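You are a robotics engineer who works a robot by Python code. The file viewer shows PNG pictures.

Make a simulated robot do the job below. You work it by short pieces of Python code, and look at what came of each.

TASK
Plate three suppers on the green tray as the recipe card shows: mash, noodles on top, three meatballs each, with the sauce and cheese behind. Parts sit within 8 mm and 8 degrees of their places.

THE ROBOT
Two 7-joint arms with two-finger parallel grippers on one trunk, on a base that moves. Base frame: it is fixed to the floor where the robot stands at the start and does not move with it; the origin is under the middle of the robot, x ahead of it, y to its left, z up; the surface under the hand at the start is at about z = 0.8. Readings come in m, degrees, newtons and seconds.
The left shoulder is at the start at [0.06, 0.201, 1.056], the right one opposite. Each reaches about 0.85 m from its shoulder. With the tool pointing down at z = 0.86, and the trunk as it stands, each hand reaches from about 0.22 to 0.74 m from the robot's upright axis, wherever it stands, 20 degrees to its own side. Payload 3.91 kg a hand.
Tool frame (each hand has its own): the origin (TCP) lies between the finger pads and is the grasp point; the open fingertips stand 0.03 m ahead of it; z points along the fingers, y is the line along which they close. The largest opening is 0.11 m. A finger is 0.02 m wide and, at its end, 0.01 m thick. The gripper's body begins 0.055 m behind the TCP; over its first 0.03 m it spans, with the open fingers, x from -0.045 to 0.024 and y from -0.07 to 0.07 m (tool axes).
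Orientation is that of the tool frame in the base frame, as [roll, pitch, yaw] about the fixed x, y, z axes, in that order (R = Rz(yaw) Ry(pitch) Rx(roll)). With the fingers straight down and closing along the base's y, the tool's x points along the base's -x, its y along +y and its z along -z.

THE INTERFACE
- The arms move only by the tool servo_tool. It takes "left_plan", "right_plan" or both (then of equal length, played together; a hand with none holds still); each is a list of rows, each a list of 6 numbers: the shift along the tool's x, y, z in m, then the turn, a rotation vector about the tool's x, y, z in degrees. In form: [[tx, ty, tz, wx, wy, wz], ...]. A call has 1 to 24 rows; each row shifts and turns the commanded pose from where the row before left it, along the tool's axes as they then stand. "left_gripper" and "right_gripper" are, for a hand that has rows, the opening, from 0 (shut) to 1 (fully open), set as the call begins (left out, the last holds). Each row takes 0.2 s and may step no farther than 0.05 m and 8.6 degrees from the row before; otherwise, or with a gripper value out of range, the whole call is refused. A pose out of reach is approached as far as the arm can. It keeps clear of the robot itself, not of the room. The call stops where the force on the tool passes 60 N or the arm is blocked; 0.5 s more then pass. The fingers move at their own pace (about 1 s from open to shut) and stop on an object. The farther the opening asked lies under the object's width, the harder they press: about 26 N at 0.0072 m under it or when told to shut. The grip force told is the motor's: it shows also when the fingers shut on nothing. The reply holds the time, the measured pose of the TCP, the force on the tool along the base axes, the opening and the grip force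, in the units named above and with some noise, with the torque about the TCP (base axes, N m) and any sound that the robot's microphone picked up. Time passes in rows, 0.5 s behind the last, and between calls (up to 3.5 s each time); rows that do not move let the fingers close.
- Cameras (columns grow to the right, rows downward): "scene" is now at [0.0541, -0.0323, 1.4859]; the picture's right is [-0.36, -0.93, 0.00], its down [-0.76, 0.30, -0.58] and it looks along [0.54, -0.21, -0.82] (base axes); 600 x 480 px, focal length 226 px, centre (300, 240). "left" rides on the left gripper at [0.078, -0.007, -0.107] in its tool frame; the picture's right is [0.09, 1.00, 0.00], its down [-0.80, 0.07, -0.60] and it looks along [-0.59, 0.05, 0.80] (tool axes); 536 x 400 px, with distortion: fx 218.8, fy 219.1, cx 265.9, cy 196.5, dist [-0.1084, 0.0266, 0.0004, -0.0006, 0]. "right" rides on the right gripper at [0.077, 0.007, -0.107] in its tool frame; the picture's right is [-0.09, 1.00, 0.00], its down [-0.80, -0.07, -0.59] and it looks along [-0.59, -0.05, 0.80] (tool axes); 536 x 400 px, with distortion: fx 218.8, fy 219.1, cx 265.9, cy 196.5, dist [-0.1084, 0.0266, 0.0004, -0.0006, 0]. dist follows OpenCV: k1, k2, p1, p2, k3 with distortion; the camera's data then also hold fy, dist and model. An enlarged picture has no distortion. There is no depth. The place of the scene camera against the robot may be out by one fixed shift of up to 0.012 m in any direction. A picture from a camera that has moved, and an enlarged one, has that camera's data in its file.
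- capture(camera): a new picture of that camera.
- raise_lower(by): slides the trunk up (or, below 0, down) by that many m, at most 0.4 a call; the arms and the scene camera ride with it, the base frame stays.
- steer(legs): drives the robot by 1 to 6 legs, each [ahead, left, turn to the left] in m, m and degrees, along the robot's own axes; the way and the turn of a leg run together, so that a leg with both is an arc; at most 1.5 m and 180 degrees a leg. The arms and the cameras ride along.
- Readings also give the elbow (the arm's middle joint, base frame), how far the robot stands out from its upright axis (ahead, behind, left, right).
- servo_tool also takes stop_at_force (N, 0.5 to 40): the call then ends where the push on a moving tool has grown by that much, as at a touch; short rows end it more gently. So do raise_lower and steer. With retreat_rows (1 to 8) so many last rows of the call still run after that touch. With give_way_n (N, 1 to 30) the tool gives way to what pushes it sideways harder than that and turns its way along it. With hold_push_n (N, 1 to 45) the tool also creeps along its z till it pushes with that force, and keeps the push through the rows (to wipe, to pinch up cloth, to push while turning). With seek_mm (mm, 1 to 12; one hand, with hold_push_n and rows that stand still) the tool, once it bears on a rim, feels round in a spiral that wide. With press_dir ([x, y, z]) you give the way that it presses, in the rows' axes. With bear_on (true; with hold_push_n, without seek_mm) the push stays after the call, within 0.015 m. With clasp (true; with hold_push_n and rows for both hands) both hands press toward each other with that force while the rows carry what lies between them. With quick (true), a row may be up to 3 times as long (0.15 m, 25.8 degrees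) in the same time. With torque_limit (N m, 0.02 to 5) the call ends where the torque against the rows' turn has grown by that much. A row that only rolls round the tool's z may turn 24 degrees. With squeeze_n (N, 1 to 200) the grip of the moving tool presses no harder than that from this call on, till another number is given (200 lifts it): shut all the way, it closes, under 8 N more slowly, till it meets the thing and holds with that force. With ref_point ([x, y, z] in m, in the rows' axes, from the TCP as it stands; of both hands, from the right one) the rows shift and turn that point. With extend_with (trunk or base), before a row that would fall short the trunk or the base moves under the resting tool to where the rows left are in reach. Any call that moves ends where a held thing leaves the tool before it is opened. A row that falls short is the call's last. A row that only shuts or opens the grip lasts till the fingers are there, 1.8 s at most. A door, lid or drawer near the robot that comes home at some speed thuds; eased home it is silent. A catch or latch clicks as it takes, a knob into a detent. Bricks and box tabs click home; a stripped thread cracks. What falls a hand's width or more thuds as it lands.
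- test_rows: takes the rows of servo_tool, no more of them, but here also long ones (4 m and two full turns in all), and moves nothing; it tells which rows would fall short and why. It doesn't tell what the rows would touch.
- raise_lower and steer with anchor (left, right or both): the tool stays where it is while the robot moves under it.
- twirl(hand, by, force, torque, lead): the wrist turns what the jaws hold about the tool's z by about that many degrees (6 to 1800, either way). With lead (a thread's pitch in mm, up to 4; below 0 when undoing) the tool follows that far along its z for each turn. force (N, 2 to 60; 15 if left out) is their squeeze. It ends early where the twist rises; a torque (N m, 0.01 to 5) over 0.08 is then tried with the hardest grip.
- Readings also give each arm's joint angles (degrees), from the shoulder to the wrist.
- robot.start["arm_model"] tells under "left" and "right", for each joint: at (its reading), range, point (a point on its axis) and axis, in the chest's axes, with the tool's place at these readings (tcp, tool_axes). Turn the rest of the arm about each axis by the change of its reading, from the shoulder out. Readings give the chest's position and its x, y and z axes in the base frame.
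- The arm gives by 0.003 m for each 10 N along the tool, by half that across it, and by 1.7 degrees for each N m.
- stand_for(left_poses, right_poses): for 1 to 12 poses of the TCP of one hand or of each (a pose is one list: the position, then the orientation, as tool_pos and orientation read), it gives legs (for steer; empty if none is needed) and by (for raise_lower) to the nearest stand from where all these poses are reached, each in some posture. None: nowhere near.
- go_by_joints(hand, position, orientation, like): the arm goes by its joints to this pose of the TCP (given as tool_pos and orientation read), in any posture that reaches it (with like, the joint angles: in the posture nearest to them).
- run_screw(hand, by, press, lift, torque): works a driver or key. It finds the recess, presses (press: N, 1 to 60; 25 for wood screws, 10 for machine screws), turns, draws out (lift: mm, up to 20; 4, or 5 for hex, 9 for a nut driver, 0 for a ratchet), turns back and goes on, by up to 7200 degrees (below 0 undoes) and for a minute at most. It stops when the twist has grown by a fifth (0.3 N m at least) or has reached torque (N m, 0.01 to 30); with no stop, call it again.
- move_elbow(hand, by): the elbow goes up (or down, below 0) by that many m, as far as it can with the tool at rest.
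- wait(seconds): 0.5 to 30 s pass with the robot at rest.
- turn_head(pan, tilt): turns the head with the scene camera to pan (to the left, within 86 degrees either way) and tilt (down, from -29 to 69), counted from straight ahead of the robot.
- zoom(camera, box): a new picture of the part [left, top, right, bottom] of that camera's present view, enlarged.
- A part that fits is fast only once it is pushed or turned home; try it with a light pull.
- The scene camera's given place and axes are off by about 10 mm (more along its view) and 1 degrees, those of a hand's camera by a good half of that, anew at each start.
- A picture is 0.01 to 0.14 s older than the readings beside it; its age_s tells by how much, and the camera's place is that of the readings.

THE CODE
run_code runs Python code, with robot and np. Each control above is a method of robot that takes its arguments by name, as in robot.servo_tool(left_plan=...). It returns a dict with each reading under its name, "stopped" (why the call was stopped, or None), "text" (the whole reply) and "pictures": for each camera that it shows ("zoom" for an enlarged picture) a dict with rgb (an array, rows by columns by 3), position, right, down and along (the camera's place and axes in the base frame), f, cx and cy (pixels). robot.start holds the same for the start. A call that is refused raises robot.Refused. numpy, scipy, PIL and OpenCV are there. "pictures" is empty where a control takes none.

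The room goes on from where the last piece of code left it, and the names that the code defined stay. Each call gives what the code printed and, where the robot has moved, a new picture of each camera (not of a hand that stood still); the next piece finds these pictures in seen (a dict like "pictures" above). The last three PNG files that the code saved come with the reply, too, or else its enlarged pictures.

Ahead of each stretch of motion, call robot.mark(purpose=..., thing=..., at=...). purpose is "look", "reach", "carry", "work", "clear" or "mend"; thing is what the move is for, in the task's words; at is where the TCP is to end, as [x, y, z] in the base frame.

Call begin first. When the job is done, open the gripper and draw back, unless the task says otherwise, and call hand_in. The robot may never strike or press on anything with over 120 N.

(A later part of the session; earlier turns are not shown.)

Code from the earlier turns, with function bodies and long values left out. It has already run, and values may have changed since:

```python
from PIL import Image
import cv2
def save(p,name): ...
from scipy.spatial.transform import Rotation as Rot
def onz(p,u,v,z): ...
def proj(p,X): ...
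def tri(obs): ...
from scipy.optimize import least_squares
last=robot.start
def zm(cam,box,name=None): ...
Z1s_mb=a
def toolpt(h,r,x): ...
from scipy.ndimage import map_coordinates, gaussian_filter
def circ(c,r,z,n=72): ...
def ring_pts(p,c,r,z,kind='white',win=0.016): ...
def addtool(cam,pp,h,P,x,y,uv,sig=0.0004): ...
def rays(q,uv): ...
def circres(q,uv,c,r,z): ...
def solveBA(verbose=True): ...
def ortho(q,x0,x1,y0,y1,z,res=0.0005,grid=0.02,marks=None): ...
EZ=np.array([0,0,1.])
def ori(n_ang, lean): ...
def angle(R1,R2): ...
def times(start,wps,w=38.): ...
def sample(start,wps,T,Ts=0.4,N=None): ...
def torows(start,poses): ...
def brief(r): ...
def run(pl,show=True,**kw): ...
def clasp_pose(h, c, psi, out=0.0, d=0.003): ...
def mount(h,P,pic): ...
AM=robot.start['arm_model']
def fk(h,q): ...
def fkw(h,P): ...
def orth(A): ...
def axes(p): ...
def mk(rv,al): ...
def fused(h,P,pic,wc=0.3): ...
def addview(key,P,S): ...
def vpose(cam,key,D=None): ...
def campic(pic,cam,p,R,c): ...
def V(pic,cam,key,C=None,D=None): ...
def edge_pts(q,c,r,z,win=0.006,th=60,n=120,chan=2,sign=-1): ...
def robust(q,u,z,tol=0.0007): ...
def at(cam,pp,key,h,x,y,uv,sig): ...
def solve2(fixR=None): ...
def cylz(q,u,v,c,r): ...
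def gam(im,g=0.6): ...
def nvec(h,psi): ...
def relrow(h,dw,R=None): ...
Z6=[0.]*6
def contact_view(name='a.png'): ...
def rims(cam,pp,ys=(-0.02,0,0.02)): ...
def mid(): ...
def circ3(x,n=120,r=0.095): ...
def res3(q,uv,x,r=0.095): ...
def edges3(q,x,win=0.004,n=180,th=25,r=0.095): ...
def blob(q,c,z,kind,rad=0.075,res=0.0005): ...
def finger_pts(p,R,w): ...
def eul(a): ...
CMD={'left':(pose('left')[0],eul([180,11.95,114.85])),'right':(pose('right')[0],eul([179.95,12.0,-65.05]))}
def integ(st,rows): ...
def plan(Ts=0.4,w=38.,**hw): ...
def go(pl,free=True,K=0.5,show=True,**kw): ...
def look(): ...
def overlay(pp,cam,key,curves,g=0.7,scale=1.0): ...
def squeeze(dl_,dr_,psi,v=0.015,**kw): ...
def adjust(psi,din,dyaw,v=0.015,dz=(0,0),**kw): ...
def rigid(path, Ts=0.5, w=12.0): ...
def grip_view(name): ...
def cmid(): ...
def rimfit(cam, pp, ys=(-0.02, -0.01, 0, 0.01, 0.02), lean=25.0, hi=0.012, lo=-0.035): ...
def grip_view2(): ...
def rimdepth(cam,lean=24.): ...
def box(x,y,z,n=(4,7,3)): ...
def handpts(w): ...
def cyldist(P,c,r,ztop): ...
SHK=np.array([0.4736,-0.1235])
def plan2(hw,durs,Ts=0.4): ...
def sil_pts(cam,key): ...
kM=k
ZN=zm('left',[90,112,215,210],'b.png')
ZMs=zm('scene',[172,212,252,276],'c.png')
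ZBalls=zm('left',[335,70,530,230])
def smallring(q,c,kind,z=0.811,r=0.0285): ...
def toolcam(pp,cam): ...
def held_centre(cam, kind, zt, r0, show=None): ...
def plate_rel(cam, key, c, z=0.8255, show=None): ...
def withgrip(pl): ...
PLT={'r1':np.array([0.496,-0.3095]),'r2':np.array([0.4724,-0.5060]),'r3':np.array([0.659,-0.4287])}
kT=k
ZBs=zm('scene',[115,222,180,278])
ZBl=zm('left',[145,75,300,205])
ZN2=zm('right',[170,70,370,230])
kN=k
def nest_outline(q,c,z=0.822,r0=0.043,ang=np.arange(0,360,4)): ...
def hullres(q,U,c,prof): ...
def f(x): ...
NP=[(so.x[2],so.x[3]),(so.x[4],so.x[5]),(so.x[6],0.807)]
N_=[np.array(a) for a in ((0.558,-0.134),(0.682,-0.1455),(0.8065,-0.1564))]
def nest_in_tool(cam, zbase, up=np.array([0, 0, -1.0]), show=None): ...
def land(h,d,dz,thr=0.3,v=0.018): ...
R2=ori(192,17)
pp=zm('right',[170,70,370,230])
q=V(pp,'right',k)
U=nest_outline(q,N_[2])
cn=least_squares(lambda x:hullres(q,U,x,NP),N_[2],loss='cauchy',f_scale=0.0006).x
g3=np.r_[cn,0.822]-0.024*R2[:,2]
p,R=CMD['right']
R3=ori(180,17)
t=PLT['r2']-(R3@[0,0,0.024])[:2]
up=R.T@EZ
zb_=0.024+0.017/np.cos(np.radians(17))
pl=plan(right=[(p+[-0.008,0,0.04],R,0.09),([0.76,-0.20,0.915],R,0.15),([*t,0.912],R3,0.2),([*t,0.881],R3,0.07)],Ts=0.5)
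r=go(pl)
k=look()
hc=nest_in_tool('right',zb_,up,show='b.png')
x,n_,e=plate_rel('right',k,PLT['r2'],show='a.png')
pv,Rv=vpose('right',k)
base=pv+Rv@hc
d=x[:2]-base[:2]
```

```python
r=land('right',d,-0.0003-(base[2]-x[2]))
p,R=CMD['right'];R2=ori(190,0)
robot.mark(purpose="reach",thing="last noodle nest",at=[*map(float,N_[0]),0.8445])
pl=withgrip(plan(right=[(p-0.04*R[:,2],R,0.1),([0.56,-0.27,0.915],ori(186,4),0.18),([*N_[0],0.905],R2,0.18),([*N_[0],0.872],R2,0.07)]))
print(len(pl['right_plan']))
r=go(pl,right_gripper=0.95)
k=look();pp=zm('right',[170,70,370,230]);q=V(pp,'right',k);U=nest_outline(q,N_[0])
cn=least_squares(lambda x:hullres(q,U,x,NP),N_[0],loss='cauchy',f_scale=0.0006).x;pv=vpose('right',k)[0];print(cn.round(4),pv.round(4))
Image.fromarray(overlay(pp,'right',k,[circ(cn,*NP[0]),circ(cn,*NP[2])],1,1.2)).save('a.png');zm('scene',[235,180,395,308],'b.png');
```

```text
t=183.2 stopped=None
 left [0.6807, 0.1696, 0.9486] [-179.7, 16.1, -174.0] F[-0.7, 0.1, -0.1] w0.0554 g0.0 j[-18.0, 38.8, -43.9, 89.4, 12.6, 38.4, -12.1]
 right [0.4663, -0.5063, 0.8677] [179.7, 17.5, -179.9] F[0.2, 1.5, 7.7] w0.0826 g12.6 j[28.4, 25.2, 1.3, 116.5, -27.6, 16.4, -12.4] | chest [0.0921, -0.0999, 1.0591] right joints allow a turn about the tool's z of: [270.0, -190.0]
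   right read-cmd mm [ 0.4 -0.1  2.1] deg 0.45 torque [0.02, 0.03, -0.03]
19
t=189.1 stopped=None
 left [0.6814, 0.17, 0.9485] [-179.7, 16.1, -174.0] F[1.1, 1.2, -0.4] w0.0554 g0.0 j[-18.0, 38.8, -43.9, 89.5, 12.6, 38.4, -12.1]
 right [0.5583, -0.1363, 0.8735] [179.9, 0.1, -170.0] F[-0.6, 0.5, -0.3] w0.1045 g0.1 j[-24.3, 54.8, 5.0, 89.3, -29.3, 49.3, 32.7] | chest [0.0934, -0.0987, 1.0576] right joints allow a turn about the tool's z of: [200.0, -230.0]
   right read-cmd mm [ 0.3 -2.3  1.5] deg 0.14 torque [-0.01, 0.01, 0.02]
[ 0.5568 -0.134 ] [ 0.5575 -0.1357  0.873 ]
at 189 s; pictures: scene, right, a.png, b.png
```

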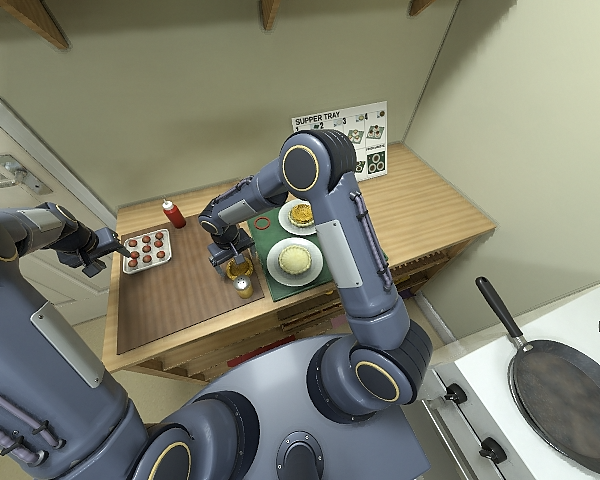

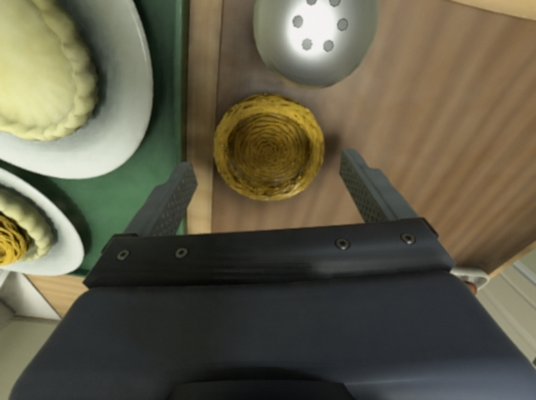

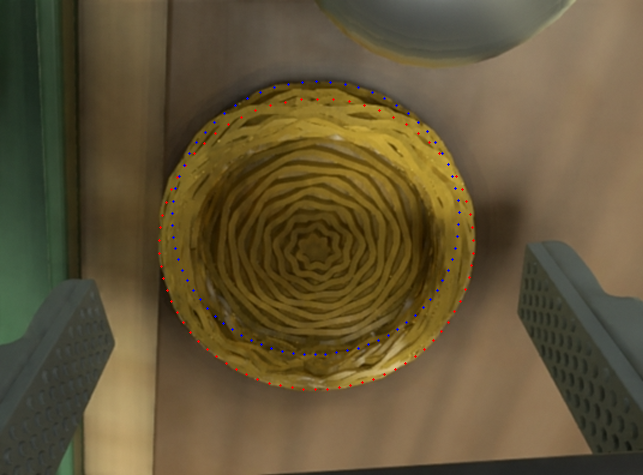

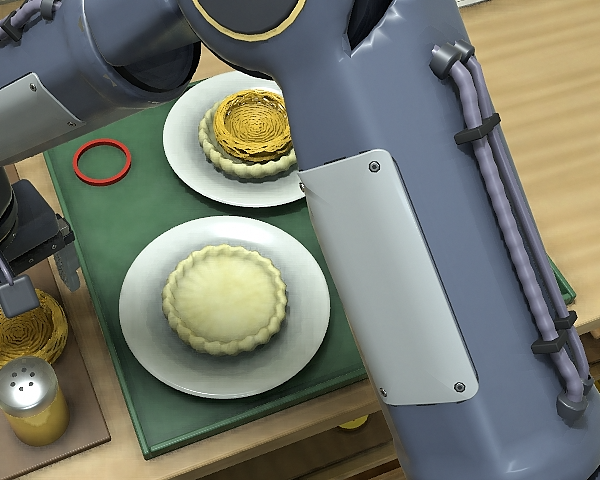

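```python
p,R=CMD['right'];d=np.r_[cn,0.8445]-pv
r=go(plan(Ts=0.3,right=[(p+d*[1,1,0.35],R,0.04),(p+d,R,0.04)]),show=False)
robot.mark(purpose="carry",thing="last noodle nest",at=[*map(float,PLT['r1']),0.866])
r=go({'right_plan':[Z6]},right_gripper=0.0,squeeze_n=14)
assert 0.078<r['right_width']<0.092
p,R=CMD['right'];t=PLT['r1']
pl=plan(right=[(p+[0.002,0,0.04],R,0.09),([0.558,-0.21,0.902],R,0.14),([*t,0.902],R,0.15),([*t,0.879],R,0.07)],Ts=0.5)
r=go(pl)
k=look()
hc=nest_in_tool('right',0.0395,show='b.png')
x,n_,e=plate_rel('right',k,t,show='a.png');pv,Rv=vpose('right',k)
base=pv+Rv@hc;d=x[:2]-base[:2];print(hc.round(4),x.round(4),n_,e,pv.round(4),'shift',d.round(4),'base over rim',base[2]-x[2])
```

```text
t=192.4 stopped=None
 left [0.6813, 0.1701, 0.9486] [-179.7, 16.1, -174.0] F[-0.5, 0.0, 0.0] w0.0554 g0.1 j[-18.0, 38.8, -44.0, 89.5, 12.6, 38.4, -12.1]
 right [0.5572, -0.1327, 0.8439] [-180.0, -0.1, -170.0] F[-0.8, -0.1, 0.8] w0.0819 g12.3 j[-24.2, 58.6, 3.9, 88.9, -30.1, 46.2, 33.4] | chest [0.0934, -0.0986, 1.0577] right joints allow a turn about the tool's z of: [200.0, -230.0]
   right read-cmd mm [-0.   0.6 -0.2] deg 0.16 torque [-0.01, -0.03, -0.01]
t=195.5 stopped=None
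 left [0.6813, 0.1695, 0.9487] [-179.7, 16.1, -174.0] F[-0.4, 0.0, 0.4] w0.0554 g0.0 j[-18.0, 38.8, -43.9, 89.5, 12.6, 38.4, -12.1]
 right [0.4962, -0.3095, 0.878] [-180.0, -0.1, -170.0] F[-0.3, -0.2, -1.0] w0.0819 g12.4 j[-7.0, 36.7, 0.3, 110.6, -32.4, 40.2, 16.9] | chest [0.0932, -0.0992, 1.0576] right joints allow a turn about the tool's z of: [230.0, -210.0]
   right read-cmd mm [ 0.2  0.  -1. ] deg 0.11 torque [0.01, -0.01, 0.0]
[ 0.0004 -0.0003  0.0395] [ 0.4955 -0.309   0.8248] 110 0.00010756548707290675 [ 0.4963 -0.3097  0.8779] shift [-0.0003  0.0011] base over rim 0.013593013843068102
at 196 s; pictures: scene, right, b.png, a.png
```

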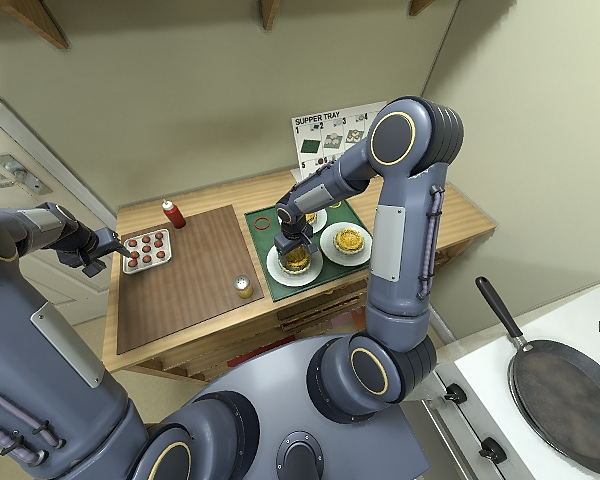

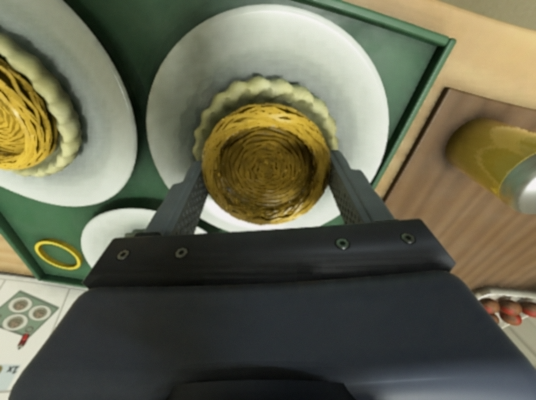

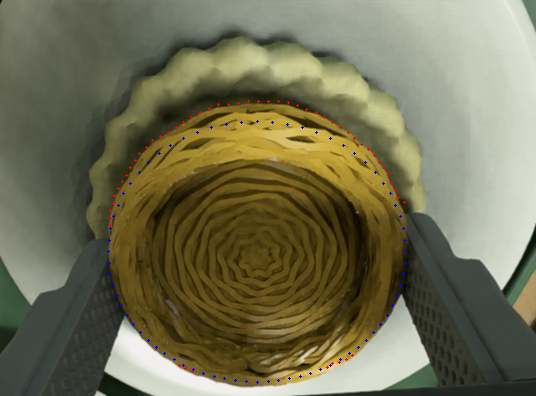

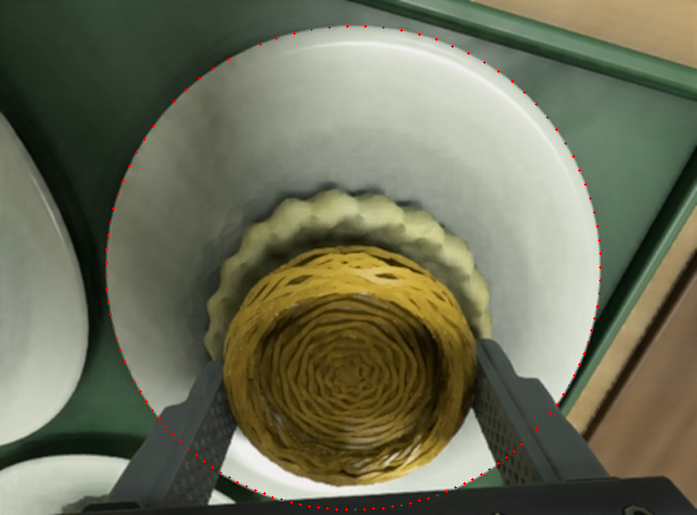

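```python
r=land('right',d,0.0005-(base[2]-x[2]))
def ball_fit(q,X,rb=0.0135,n=72,show=None):
    # sight line to the ball's middle and its angular radius, from the outline
    im=gaussian_filter(q['rgb'].astype(float),(0.7,0.7,0));g=(im[...,0]-im[...,1])/(im[...,0]+im[...,1]+20)
    o=q['position'];d=X-o;D=np.linalg.norm(d);d=d/D;al=np.arcsin(rb/D);U=[]
    for win in (0.55,0.25):
        e1=np.cross(d,[0.3,0.2,1]);e1/=np.linalg.norm(e1);e2=np.cross(d,e1);Ds=[]
        for t in np.linspace(0,2*np.pi,n,endpoint=False):
            aa=al*np.linspace(1-win,1+win,61);dirs=np.outer(np.cos(aa),d)+np.outer(np.sin(aa),np.cos(t)*e1+np.sin(t)*e2)
            uv=proj(q,o+dirs)
            if uv.min()<1 or uv[:,0].max()>g.shape[1]-2 or uv[:,1].max()>g.shape[0]-2: continue
            v=map_coordinates(g,[uv[:,1],uv[:,0]],order=1);lo=np.median(v[-8:]);m=v>lo+0.055
            if not m[:6].all() or m[-4:].any(): continue
            j=np.argmin(m);Ds.append(dirs[j])
        Ds=np.array(Ds)
        if len(Ds)<12: return None
        def f(y):
            dd=d+y[0]*e1+y[1]*e2;dd/=np.linalg.norm(dd);return (np.arccos(np.clip(Ds@dd,-1,1))-y[2])*D
        so=least_squares(f,[0,0,al],loss='cauchy',f_scale=0.0004,x_scale=0.01);d=d+so.x[0]*e1+so.x[1]*e2;d/=np.linalg.norm(d);al=so.x[2]
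    return o,d,al,len(Ds)
qs=V(ZBs,'scene',kT);ql=V(ZBl,'left',kT);qm=V(ZBalls,'left',kM);q1=V(Z1s_mb,'scene',1)
pix=[(410,278),(291,315),(170,353),(391,186),(288,230),(188,281),(397,116),(285,149),(170,182)]
BALL=[]
for u,v in pix:
    X=onz(qs,u,v,0.822);fs=[ball_fit(q_,X) for q_ in (qs,ql,qm,q1)];fs=[f_ for f_ in fs if f_ and f_[3]>30]
    A=np.zeros((3,3));b=np.zeros(3)
    for o,dd,al,_ in fs: Mx=np.eye(3)-np.outer(dd,dd);A+=Mx;b+=Mx@o
    X=np.linalg.solve(A,b);BALL.append(X)
    print(X.round(4),[(round(float(np.sin(al)*np.linalg.norm(X-o)),4),round(float(np.linalg.norm(np.cross(X-o,dd))),4),n_) for o,dd,al,n_ in fs])
BALL=np.array(BALL)
save(ZBalls,'a.png')
Image.fromarray(ortho(qm,0.68,0.87,0.03,0.21,0.818,0.00025,marks=[circ(b_,0.0135,0) for b_ in BALL])).save('b.png')
Image.fromarray(ortho(qs,0.68,0.87,0.03,0.21,0.818,0.00025,marks=[circ(b_,0.0135,0) for b_ in BALL])).save('c.png')
```

```text
t=196.7 stopped=None
 left [0.6812, 0.1696, 0.9488] [-179.7, 16.1, -174.0] F[0.4, 0.0, 0.0] w0.0554 g0.0 j[-18.0, 38.8, -43.9, 89.5, 12.6, 38.4, -12.1]
 right [0.4956, -0.308, 0.866] [179.9, -0.1, -170.0] F[-0.4, 1.5, 2.2] w0.0819 g11.6 j[-7.1, 38.3, -0.4, 111.0, -33.1, 38.1, 17.7] | chest [0.0931, -0.0992, 1.0577] right joints allow a turn about the tool's z of: [230.0, -210.0]
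   right read-cmd mm [-0.2  0.4  0.6] deg 0.11 torque [-0.04, 0.0, 0.0]
[0.7324 0.0859 0.8231] [(0.0132, 0.0006, 72), (0.0134, 0.0014, 72), (0.0131, 0.0003, 72), (0.0132, 0.0009, 72)]
[0.7362 0.1298 0.8232] [(0.0131, 0.0005, 70), (0.0133, 0.0014, 72), (0.013, 0.0003, 72), (0.0131, 0.001, 71)]
[0.7398 0.1733 0.8235] [(0.0132, 0.0006, 71), (0.0132, 0.0014, 72), (0.0128, 0.0004, 72), (0.0133, 0.0011, 72)]
[0.7835 0.086  0.8233] [(0.0135, 0.0007, 66), (0.0136, 0.0019, 67), (0.0135, 0.0003, 72), (0.0135, 0.001, 65)]
[0.7793 0.1256 0.8231] [(0.0132, 0.0003, 72), (0.0127, 0.0007, 71), (0.0131, 0.0006, 72)]
[0.7741 0.1653 0.8217] [(0.0137, 0.0006, 58), (0.0136, 0.0015, 62), (0.0139, 0.0002, 69), (0.0139, 0.0011, 64)]
[0.819  0.0774 0.8241] [(0.0133, 0.0009, 69), (0.0128, 0.002, 38), (0.0133, 0.0005, 72), (0.0133, 0.0013, 69)]
[0.8234 0.1212 0.8223] [(0.0138, 0.0004, 72), (0.0136, 0.0004, 72)]
[0.8268 0.1653 0.8242] [(0.013, 0.0006, 72), (0.013, 0.0015, 72), (0.0127, 0.0002, 72), (0.013, 0.001, 72)]
at 197 s; pictures: scene, right, a.png, b.png, c.png
```

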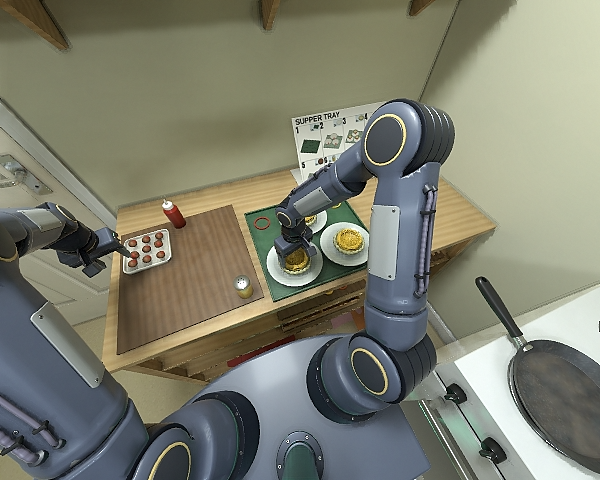

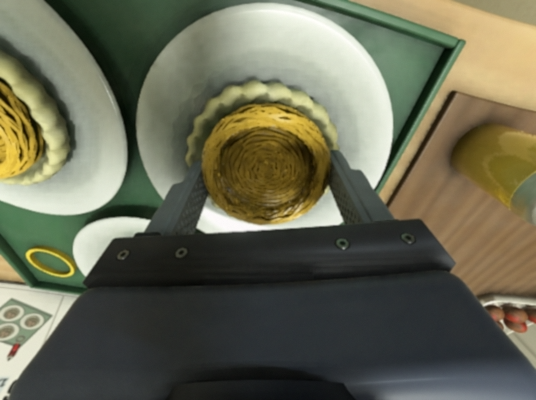

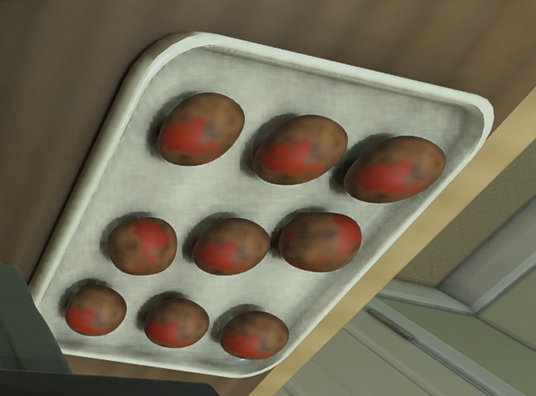

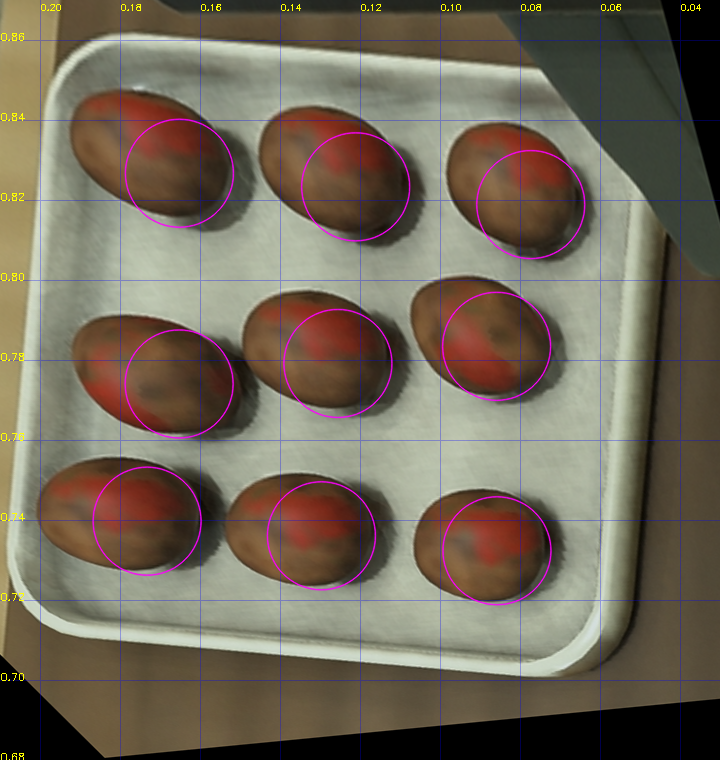

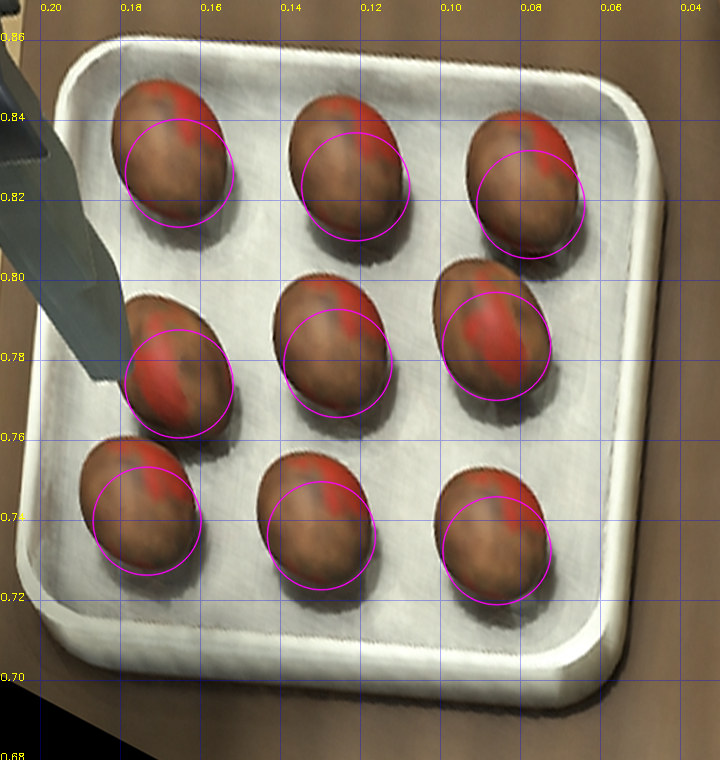

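```python
print(tri([(V(ZN,'left',kM),281,219),(V(ZMs,'scene',kM),385,36)]))
print(tri([(V(ZN2,'right',kN),258.7,226.7),(V(ZMs,'scene',kM),439,208)]))
SHL=np.array(last['chest position'])+np.array(last['chest axes']).T@[0.0585,0.2018,0.0002];SHR=np.array(last['chest position'])+np.array(last['chest axes']).T@[0.0585,-0.201,0.0004]
print(SHL,SHR)
def wristdist(h,q):
    p,R=fk(h,q);return np.linalg.norm(p-0.205*R[:,2]-np.array(AM[h]['point'][1]))
print([(j4,round(wristdist('left',[0,60,0,j4,0,50,0]),4)) for j4 in (2,10,20,30,35,40,50)])
def ori3(az,lean,laz):
    # tool x toward azimuth az; the hand leans back by 'lean' toward azimuth laz
    a=np.radians(laz);ax=np.cross(EZ,[np.cos(a),np.sin(a),0])
    return Rot.from_rotvec(ax*np.radians(lean)).as_matrix()@ori(az,0)
RB=0.0134;ZF=0.8395;DEPTH=0.0115;RIN=0.032;TRAY_AZ=-7.1
def slot(n,j,rad=0.0168):
    a=np.radians(TRAY_AZ+{'B':0,'FL':120,'FR':240}[j]);return PLT[n]+rad*np.array([np.cos(a),np.sin(a)])
FP=np.concatenate([box((-0.01,0.01),(sg*(RB-0.0005),sg*(RB+0.012)),(0.01,0.03),(9,6,9)) for sg in (-1,1)]+[box((-0.01,0.01),(sg*(RB-0.0005),sg*(RB+0.018)),(-0.005,0.01),(9,6,5)) for sg in (-1,1)])
def clear_(n,j,others,R,drop,gz=0.026,gx=0.0):
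    c=np.r_[slot(n,j),ZF+RB+drop];p=c-R@[gx,0,gz];F=FP@R.T+p
    rr=np.linalg.norm(F[:,:2]-PLT[n],axis=1)
    wall=np.hypot(np.maximum(RIN-rr,0),np.maximum(F[:,2]-ZF-DEPTH,0)).min()
    nb=min([np.linalg.norm(F-np.r_[slot(n,o,0.0172),ZF+RB],axis=1).min()-RB for o in others]+[1])
    return wall,nb,np.linalg.norm(p-0.205*R[:,2]-SHL)
import itertools
PLT={'r1':np.array([0.4958,-0.3095]),'r2':np.array([0.4733,-0.5065]),'r3':np.array([0.660,-0.4298])}
BEST={}
for n in PLT:
    for j in ('B','FL','FR'):
        oth=[o for o in ('B','FL','FR') if o!=j]
        for others in ((),(oth[0],),(oth[1],),tuple(oth)):
            v=np.r_[slot(n,j),0]-SHL;laz=np.degrees(np.arctan2(-v[1],-v[0]));best=None
            lean=0
            while clear_(n,j,(),ori3(150,lean,laz),0.003)[2]>0.632: lean+=1
            for az in range(83,205,5):
                R=ori3(az,lean,laz)
                for drop in np.arange(0.001,0.012,0.001):
                    w_,nb,_=clear_(n,j,others,R,drop)
                    if w_>0.0008 and nb>0.0018:
                        sc=drop-0.3*min(nb,0.006)+abs(az-150)*1e-5
                        if best is None or sc<best[0]: best=(sc,az,lean,round(laz),round(drop,4),round(nb,4))
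                        break
            BEST[n,j,others]=best
    for o in itertools.permutations(('B','FL','FR')):
        key=lambda i:(n,o[i],tuple(x_ for x_ in ('B','FL','FR') if x_ in o[:i]))
        print(n,o,[BEST[key(i)] and tuple(map(float,BEST[key(i)][1:])) for i in range(3)])
```

```text
(array([ 0.80693166, -0.15682608,  0.81411367]), [0.0011, 0.0011])
(array([ 0.67746926, -0.14525921,  0.82457443]), [0.0007, 0.0007])
[0.17511855 0.0942291  1.05773679] [ 0.12734689 -0.30571104  1.05801735]
[(2, np.float64(0.6499)), (10, np.float64(0.6475)), (20, np.float64(0.6401)), (30, np.float64(0.6279)), (35, np.float64(0.6199)), (40, np.float64(0.6108)), (50, np.float64(0.5892))]
r1 ('B', 'FL', 'FR') [(148.0, 0.0, 130.0, 0.003, 1.0), (148.0, 0.0, 129.0, 0.003, 0.0086), None]
r1 ('B', 'FR', 'FL') [(148.0, 0.0, 130.0, 0.003, 1.0), (188.0, 0.0, 127.0, 0.003, 0.0059), (113.0, 0.0, 129.0, 0.003, 0.002)]
r1 ('FL', 'B', 'FR') [(148.0, 0.0, 129.0, 0.003, 1.0), (148.0, 0.0, 130.0, 0.003, 0.0084), None]
r1 ('FL', 'FR', 'B') [(148.0, 0.0, 129.0, 0.003, 1.0), (98.0, 0.0, 127.0, 0.003, 0.0059), (173.0, 0.0, 130.0, 0.003, 0.002)]
r1 ('FR', 'B', 'FL') [(148.0, 0.0, 127.0, 0.003, 1.0), (193.0, 0.0, 130.0, 0.003, 0.0071), (113.0, 0.0, 129.0, 0.003, 0.002)]
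r1 ('FR', 'FL', 'B') [(148.0, 0.0, 127.0, 0.003, 1.0), (93.0, 0.0, 129.0, 0.003, 0.007), (173.0, 0.0, 130.0, 0.003, 0.002)]
r2 ('B', 'FL', 'FR') [(198.0, 13.0, 118.0, 0.001, 1.0), (143.0, 6.0, 116.0, 0.005, 0.0095), None]
r2 ('B', 'FR', 'FL') [(198.0, 13.0, 118.0, 0.001, 1.0), (193.0, 12.0, 115.0, 0.001, 0.0071), (113.0, 6.0, 116.0, 0.006, 0.0019)]
r2 ('FL', 'B', 'FR') [(118.0, 6.0, 116.0, 0.004, 1.0), (113.0, 13.0, 118.0, 0.005, 0.0027), None]
r2 ('FL', 'FR', 'B') [(118.0, 6.0, 116.0, 0.004, 1.0), (103.0, 12.0, 115.0, 0.006, 0.0053), (173.0, 13.0, 118.0, 0.007, 0.0025)]
r2 ('FR', 'B', 'FL') [(188.0, 12.0, 115.0, 0.001, 1.0), (198.0, 13.0, 118.0, 0.001, 0.0086), (113.0, 6.0, 116.0, 0.006, 0.0019)]
r2 ('FR', 'FL', 'B') [(188.0, 12.0, 115.0, 0.001, 1.0), (93.0, 6.0, 116.0, 0.005, 0.0067), (173.0, 13.0, 118.0, 0.007, 0.0025)]
r3 ('B', 'FL', 'FR') [(198.0, 25.0, 134.0, 0.001, 1.0), (133.0, 17.0, 133.0, 0.006, 0.007), None]
r3 ('B', 'FR', 'FL') [(198.0, 25.0, 134.0, 0.001, 1.0), (193.0, 22.0, 131.0, 0.001, 0.0064), (108.0, 17.0, 133.0, 0.009, 0.0034)]
r3 ('FL', 'B', 'FR') [(133.0, 17.0, 133.0, 0.006, 1.0), (118.0, 25.0, 134.0, 0.005, 0.0028), None]
r3 ('FL', 'FR', 'B') [(133.0, 17.0, 133.0, 0.006, 1.0), (118.0, 22.0, 131.0, 0.009, 0.0027), (168.0, 25.0, 134.0, 0.009, 0.003)]
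r3 ('FR', 'B', 'FL') [(188.0, 22.0, 131.0, 0.001, 1.0), (198.0, 25.0, 134.0, 0.001, 0.008), (108.0, 17.0, 133.0, 0.009, 0.0034)]
r3 ('FR', 'FL', 'B') [(188.0, 22.0, 131.0, 0.001, 1.0), (103.0, 17.0, 133.0, 0.009, 0.0044), (168.0, 25.0, 134.0, 0.009, 0.003)]
at 197 s; pictures: none, as the robot has not moved
```

```python
BALL[:,2]=0.8228;GZ=0.026
def pickR(i):
    v=BALL[i]-SHL;laz=np.degrees(np.arctan2(-v[1],-v[0]));return ori3(175,{6:20,7:14,8:14,3:12}.get(i,8),laz)
p,R=CMD['right'];Rp=pickR(0);gp=BALL[0]-GZ*Rp[:,2];pL,RL=CMD['left']
hw={'right':[(p+0.045*EZ,R,0),([0.49,-0.25,0.94],R,0),([*SHK,0.94],R,0),([*SHK,0.925],R,0)],
    'left':[(pL,RL,0),(gp-0.07*Rp[:,2],Rp,0),(gp-0.04*Rp[:,2],Rp,0),(gp-0.026*Rp[:,2],Rp,0)]}
pl=withgrip(plan2(hw,[0.45,0.7,0.7,0.3]))
robot.mark(purpose="reach",thing="cheese shaker",at=[*map(float,SHK),0.862])
r=go(pl,right_gripper=0.92,left_gripper=0.034/0.11)
k=look();ZSh=zm('right',[190,110,350,230]);ZSs=zm('scene',[215,262,275,310]);kS=k
cv=[circ(SHK,0.0235,0.805,60),circ(SHK,0.0235,0.878,60),np.r_[SHK,0.8862]]
Image.fromarray(np.hstack([overlay(ZSh,'right',k,cv,1,1.2)[:470],overlay(ZSs,'scene',k,cv,1,1)[:470]])).save('a.png')
pp=zm('left',[205,120,325,210]);f_=ball_fit(V(pp,'left',k),BALL[0]);o,dd,al,n_=f_
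print('by plane',(o+dd*(0.8228-o[2])/dd[2]).round(4),'by size',(o+dd*0.0132/np.sin(al)).round(4),n_,BALL[0].round(4));save(pp,'b.png')
```

```text
t=201.0 stopped=None
 left [0.7253, 0.086, 0.8747] [179.6, 8.0, 175.0] F[-0.3, 0.0, -0.6] w0.0344 g0.0 j[-15.1, 55.8, -36.2, 73.9, 12.9, 46.2, -12.2]
 right [0.4733, -0.1244, 0.924] [179.9, -0.2, -170.0] F[-0.1, 0.4, -0.2] w0.1012 g0.1 j[-30.4, 42.1, 7.3, 104.8, -28.0, 49.4, 41.1] | chest [0.0934, -0.0989, 1.0572] left joints allow a turn about the tool's z of: [190.0, -200.0] right joints allow a turn about the tool's z of: [200.0, -240.0]
   right read-cmd mm [-0.3 -0.9 -1. ] deg 0.19 torque [-0.01, -0.01, 0.01]
   left read-cmd mm [0.1 0.  0.4] deg 0.18 torque [0.04, 0.0, 0.0]
by plane [0.7332 0.0856 0.8228] by size [0.7331 0.0856 0.823 ] 72 [0.7324 0.0859 0.8228]
at 201 s; pictures: scene, right, left, a.png, b.png
```

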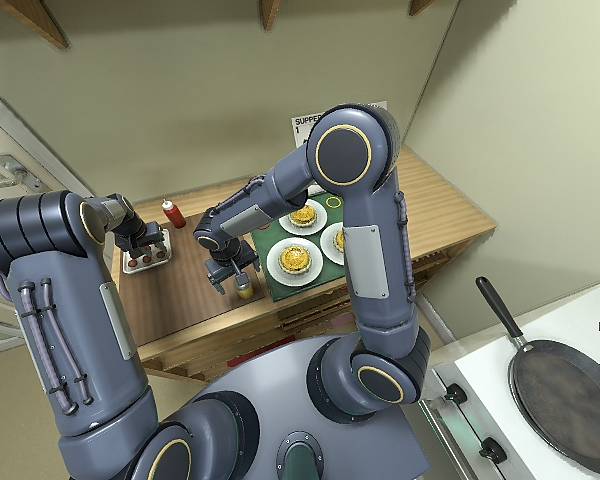

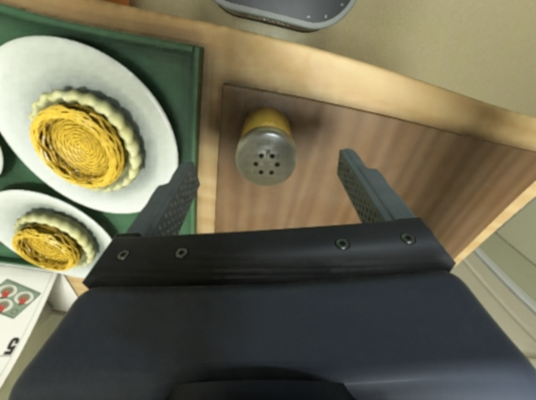

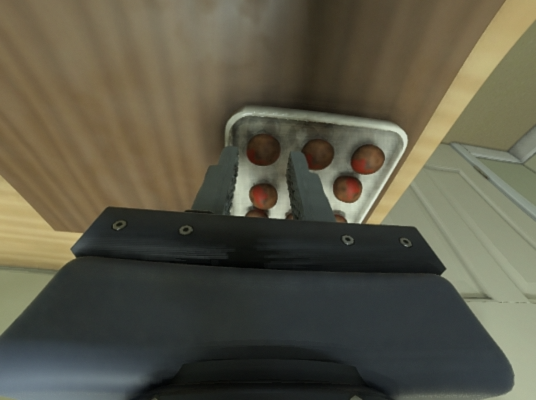

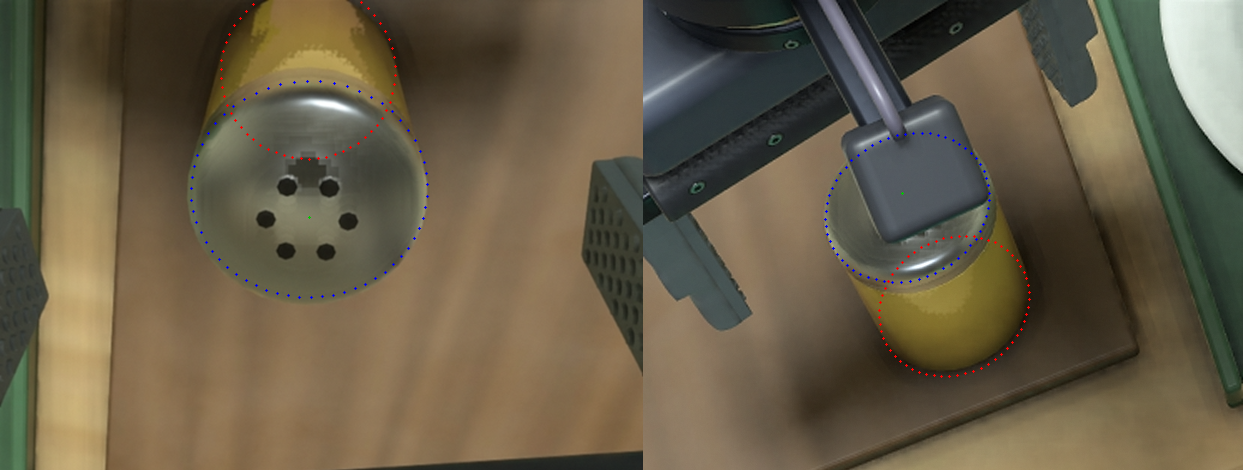

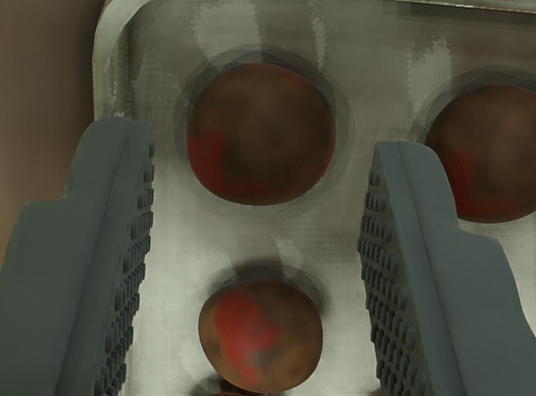

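```python
def ball_seen(i,key):
    q=V(robot.capture(camera='left')['pictures']['left'],'left',key);u,v=proj(q,BALL[i])[0]
    pp=zm('left',[u-45,v-34,u+45,v+34]);o,dd,al,n_=ball_fit(V(pp,'left',key),BALL[i])
    return o+dd*(0.8228-o[2])/dd[2],o+dd*0.0133/np.sin(al),n_
Xb=ball_seen(0,k)[0];pvL=vpose('left',k)[0];pvR=vpose('right',k)[0]
pL,RL=CMD['left'];p,R=CMD['right'];dL=Xb-GZ*RL[:,2]-pvL;dR=np.r_[SHK,0.862]-pvR
hw={'left':[(pL+dL-0.016*RL[:,2],RL,0),(pL+dL,RL,0)],'right':[(p+dR*[1,1,0.5],R,0),(p+dR,R,0)]}
robot.mark(purpose="reach",thing="meatball",at=[*map(float,Xb-GZ*RL[:,2])])
r=go(plan2(hw,[0.45,0.55],Ts=0.3),right_gripper=0.07/0.11)
r=go({'left_plan':[Z6],'right_plan':[Z6]},left_gripper=0,right_gripper=0,squeeze_n=10)
def ball_in_tool(show=None):
    pp=zm('left',[220,135,310,205]);q=toolcam(pp,'left');f_=ball_fit(q,np.array([0,0,GZ]))
    if show: save(pp,show)
    if f_ is None: return None
    o,dd,al,n_=f_;return o+dd*(GZ-o[2])/dd[2],o+dd*0.0133/np.sin(al),n_
print(ball_in_tool('a.png'))
```

```text
t=202.8 stopped=None
 left [0.7296, 0.0864, 0.8553] [180.0, 7.9, 174.9] F[-4.7, 1.9, 13.1] w0.034 g0.2 j[-12.8, 58.4, -34.7, 72.1, 13.6, 45.0, -12.9]
 right [0.475, -0.1207, 0.8615] [-180.0, -0.2, -170.0] F[0.5, -0.2, 0.3] w0.07 g0.0 j[-30.5, 50.6, 3.8, 105.3, -31.4, 40.2, 43.6] | chest [0.0918, -0.0991, 1.0591] left joints allow a turn about the tool's z of: [190.0, -210.0] right joints allow a turn about the tool's z of: [200.0, -240.0]
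   left read-cmd mm [-0.7  0.5  7. ] deg 0.55 torque [-0.32, 0.22, -0.09]
   right read-cmd mm [ 0.9  2.6 -0.8] deg 0.13 torque [0.03, -0.01, 0.0]
t=204.3 stopped=None
 left [0.7306, 0.086, 0.8529] [-179.8, 8.0, 175.0] F[-0.6, -1.3, 11.8] w0.0268 g8.0 j[-12.6, 58.6, -34.5, 71.6, 13.7, 45.2, -12.9]
 right [0.475, -0.1204, 0.8618] [180.0, -0.1, -170.3] F[0.1, 0.0, -0.1] w0.0474 g10.1 j[-30.6, 50.4, 3.8, 105.5, -31.4, 39.9, 43.7] | chest [0.0923, -0.0994, 1.0589] left joints allow a turn about the tool's z of: [190.0, -210.0] right joints allow a turn about the tool's z of: [200.0, -240.0]
   left read-cmd mm [ 0.7 -0.2  1.1] deg 0.57 torque [-0.35, 0.11, -0.01]
   right read-cmd mm [ 0.4  1.6 -0.1] deg 0.3 torque [-0.04, -0.03, 0.02]
(array([ 0.00269048, -0.00080273,  0.026     ]), array([-0.00078266, -0.00056597,  0.03283064]), 71)
at 204 s; pictures: scene, right, left, a.png
```

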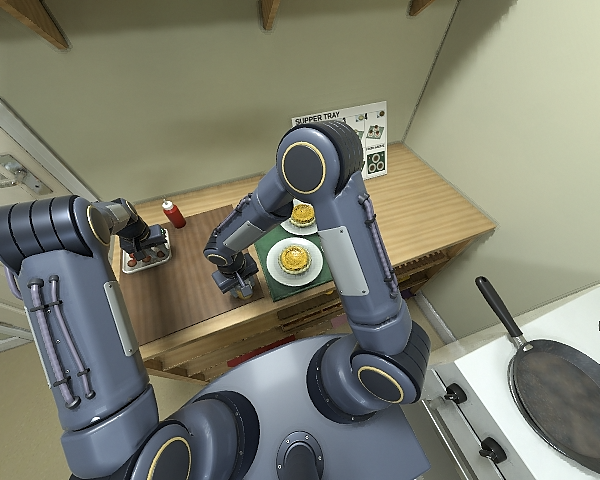

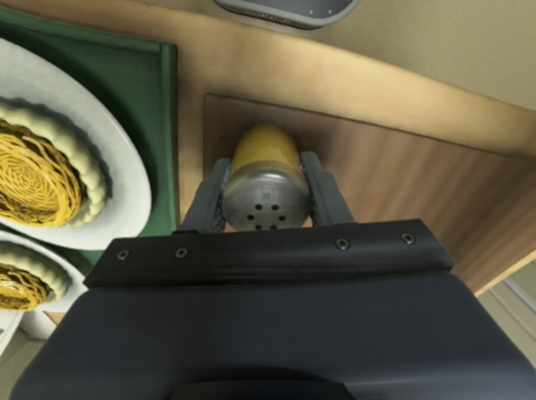

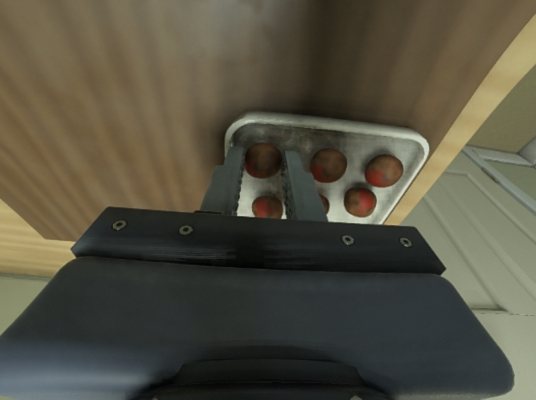

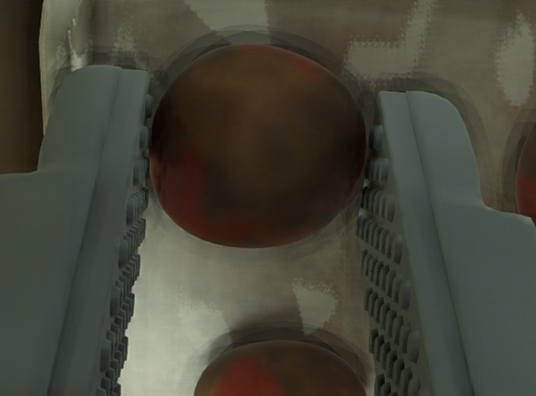

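```python
pL,RL=CMD['left'];pL=pL-0.5*np.array([-0.0007,0.0005,0.007])-0.5*np.array([0.0007,-0.0002,0.0011]);CMD['left']=(pL,RL);print(pL)
GZ=0.0262
Xb=np.array([0.7335,0.0858,0.8228]);Rn=ori3(175,13,88)
robot.mark(purpose="mend",thing="meatball",at=[*map(float,Xb-GZ*Rn[:,2])])
r=go(withgrip(plan(Ts=0.2,w=30,left=[(pL+0.0075*EZ,RL,0.03),(Xb-0.0315*Rn[:,2],Rn,0.03),(Xb-GZ*Rn[:,2],Rn,0.015)])),free=False,left_gripper=0.032/0.11)
print(ball_in_tool('a.png'))
```

```text
[0.73026573 0.08593597 0.84829722]
t=207.2 stopped=None
 left [0.7346, 0.0922, 0.8496] [-167.3, 0.7, 175.1] F[0.4, 0.2, 0.5] w0.0327 g0.1 j[-1.7, 60.4, -26.7, 60.9, 18.7, 60.0, -19.1]
 right [0.4746, -0.1211, 0.8625] [-179.9, -0.1, -170.3] F[0.0, -0.1, -1.1] w0.0474 g10.2 j[-30.7, 50.3, 3.8, 105.6, -31.5, 39.9, 43.9] | chest [0.0926, -0.0992, 1.0579] left joints allow a turn about the tool's z of: [180.0, -210.0]
   left read-cmd mm [0.9 0.5 1.3] deg 0.29 torque [0.02, 0.01, -0.02]
(array([-0.00114148, -0.00318304,  0.0262    ]), array([-0.00137429, -0.00317567,  0.02663424]), 63)
at 207 s; pictures: scene, left, a.png
```

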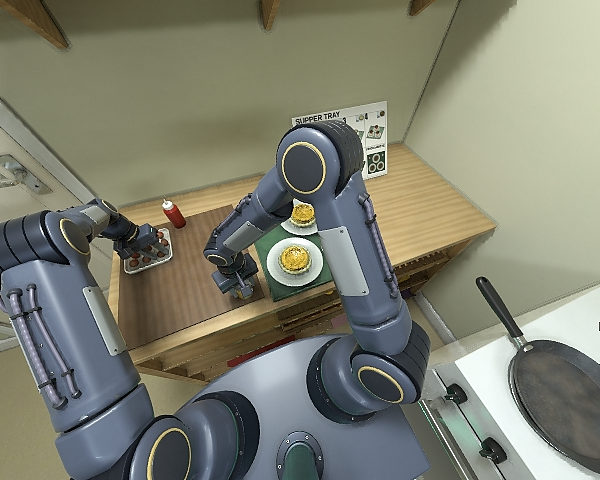

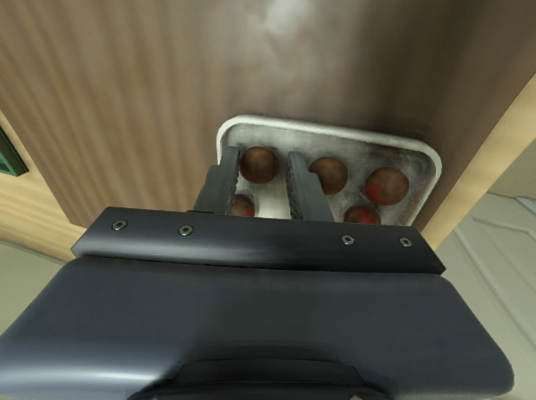

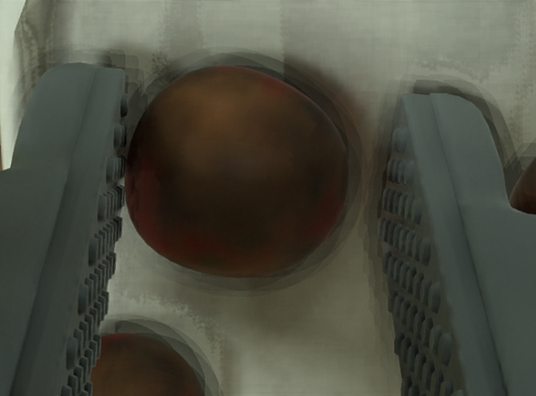

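```python
r=go({'left_plan':[Z6]},left_gripper=0,squeeze_n=10)
print(ball_in_tool('a.png'))
assert 0.022<r['left_width']<0.03
ZF=0.8355;DEPTH=0.0135
def placeR(n,j,others,azs):
    v=np.r_[slot(n,j),0]-SHL;laz=np.degrees(np.arctan2(-v[1],-v[0]));lean=0
    while clear_(n,j,(),ori3(150,lean,laz),0.003)[2]>0.633: lean+=1
    best=None
    for az in azs:
        R=ori3(az,lean,laz)
        for drop in np.arange(0.001,0.016,0.0005):
            w_,nb,_=clear_(n,j,others,R,drop)
            if w_>0.001 and nb>0.0018:
                sc=drop-0.3*min(nb,0.005)+abs(az-150)*2e-5
                if best is None or sc<best[0]: best=(sc,R,float(drop),az,lean,round(nb,4))
                break
    return best[1:]
PLACE={}
for n in ('r3','r2','r1'):
    for j,oth,azs in (('B',(),range(150,201,5)),('FR',('B',),range(170,206,5)),('FL',('B','FR'),range(100,127,2))):
        PLACE[n,j]=placeR(n,j,oth,azs);print(n,j,PLACE[n,j][1:])
```

```text
t=208.4 stopped=None
 left [0.7341, 0.092, 0.8496] [-167.2, 0.6, 175.2] F[0.8, 0.6, -0.9] w0.0261 g9.7 j[-1.9, 60.4, -26.7, 61.0, 18.5, 60.0, -19.0]
 right [0.4746, -0.1211, 0.8625] [-179.9, -0.1, -170.3] F[0.0, -0.8, 0.4] w0.0474 g10.1 j[-30.7, 50.3, 3.8, 105.6, -31.5, 39.9, 43.9] | chest [0.0926, -0.0992, 1.0579] left joints allow a turn about the tool's z of: [180.0, -210.0]
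   left read-cmd mm [0.4 0.3 1.3] deg 0.23 torque [0.0, 0.01, 0.0]
(array([-0.00136265, -0.00047466,  0.0262    ]), array([-0.0010366 , -0.00049712,  0.02559369]), 72)
r3 B (0.001, 200, 24, 1)
r3 FR (0.002, 200, 22, np.float64(0.0081))
r3 FL (0.010000000000000002, 116, 17, np.float64(0.0022))
r2 B (0.0025, 200, 12, 1)
r2 FR (0.0025, 205, 12, np.float64(0.0095))
r2 FL (0.0065, 112, 6, np.float64(0.0019))
r1 B (0.0055000000000000005, 150, 0, 1)
r1 FR (0.0055000000000000005, 185, 0, np.float64(0.0052))
r1 FL (0.0055000000000000005, 112, 0, np.float64(0.0018))
at 208 s; pictures: scene, left, a.png
```

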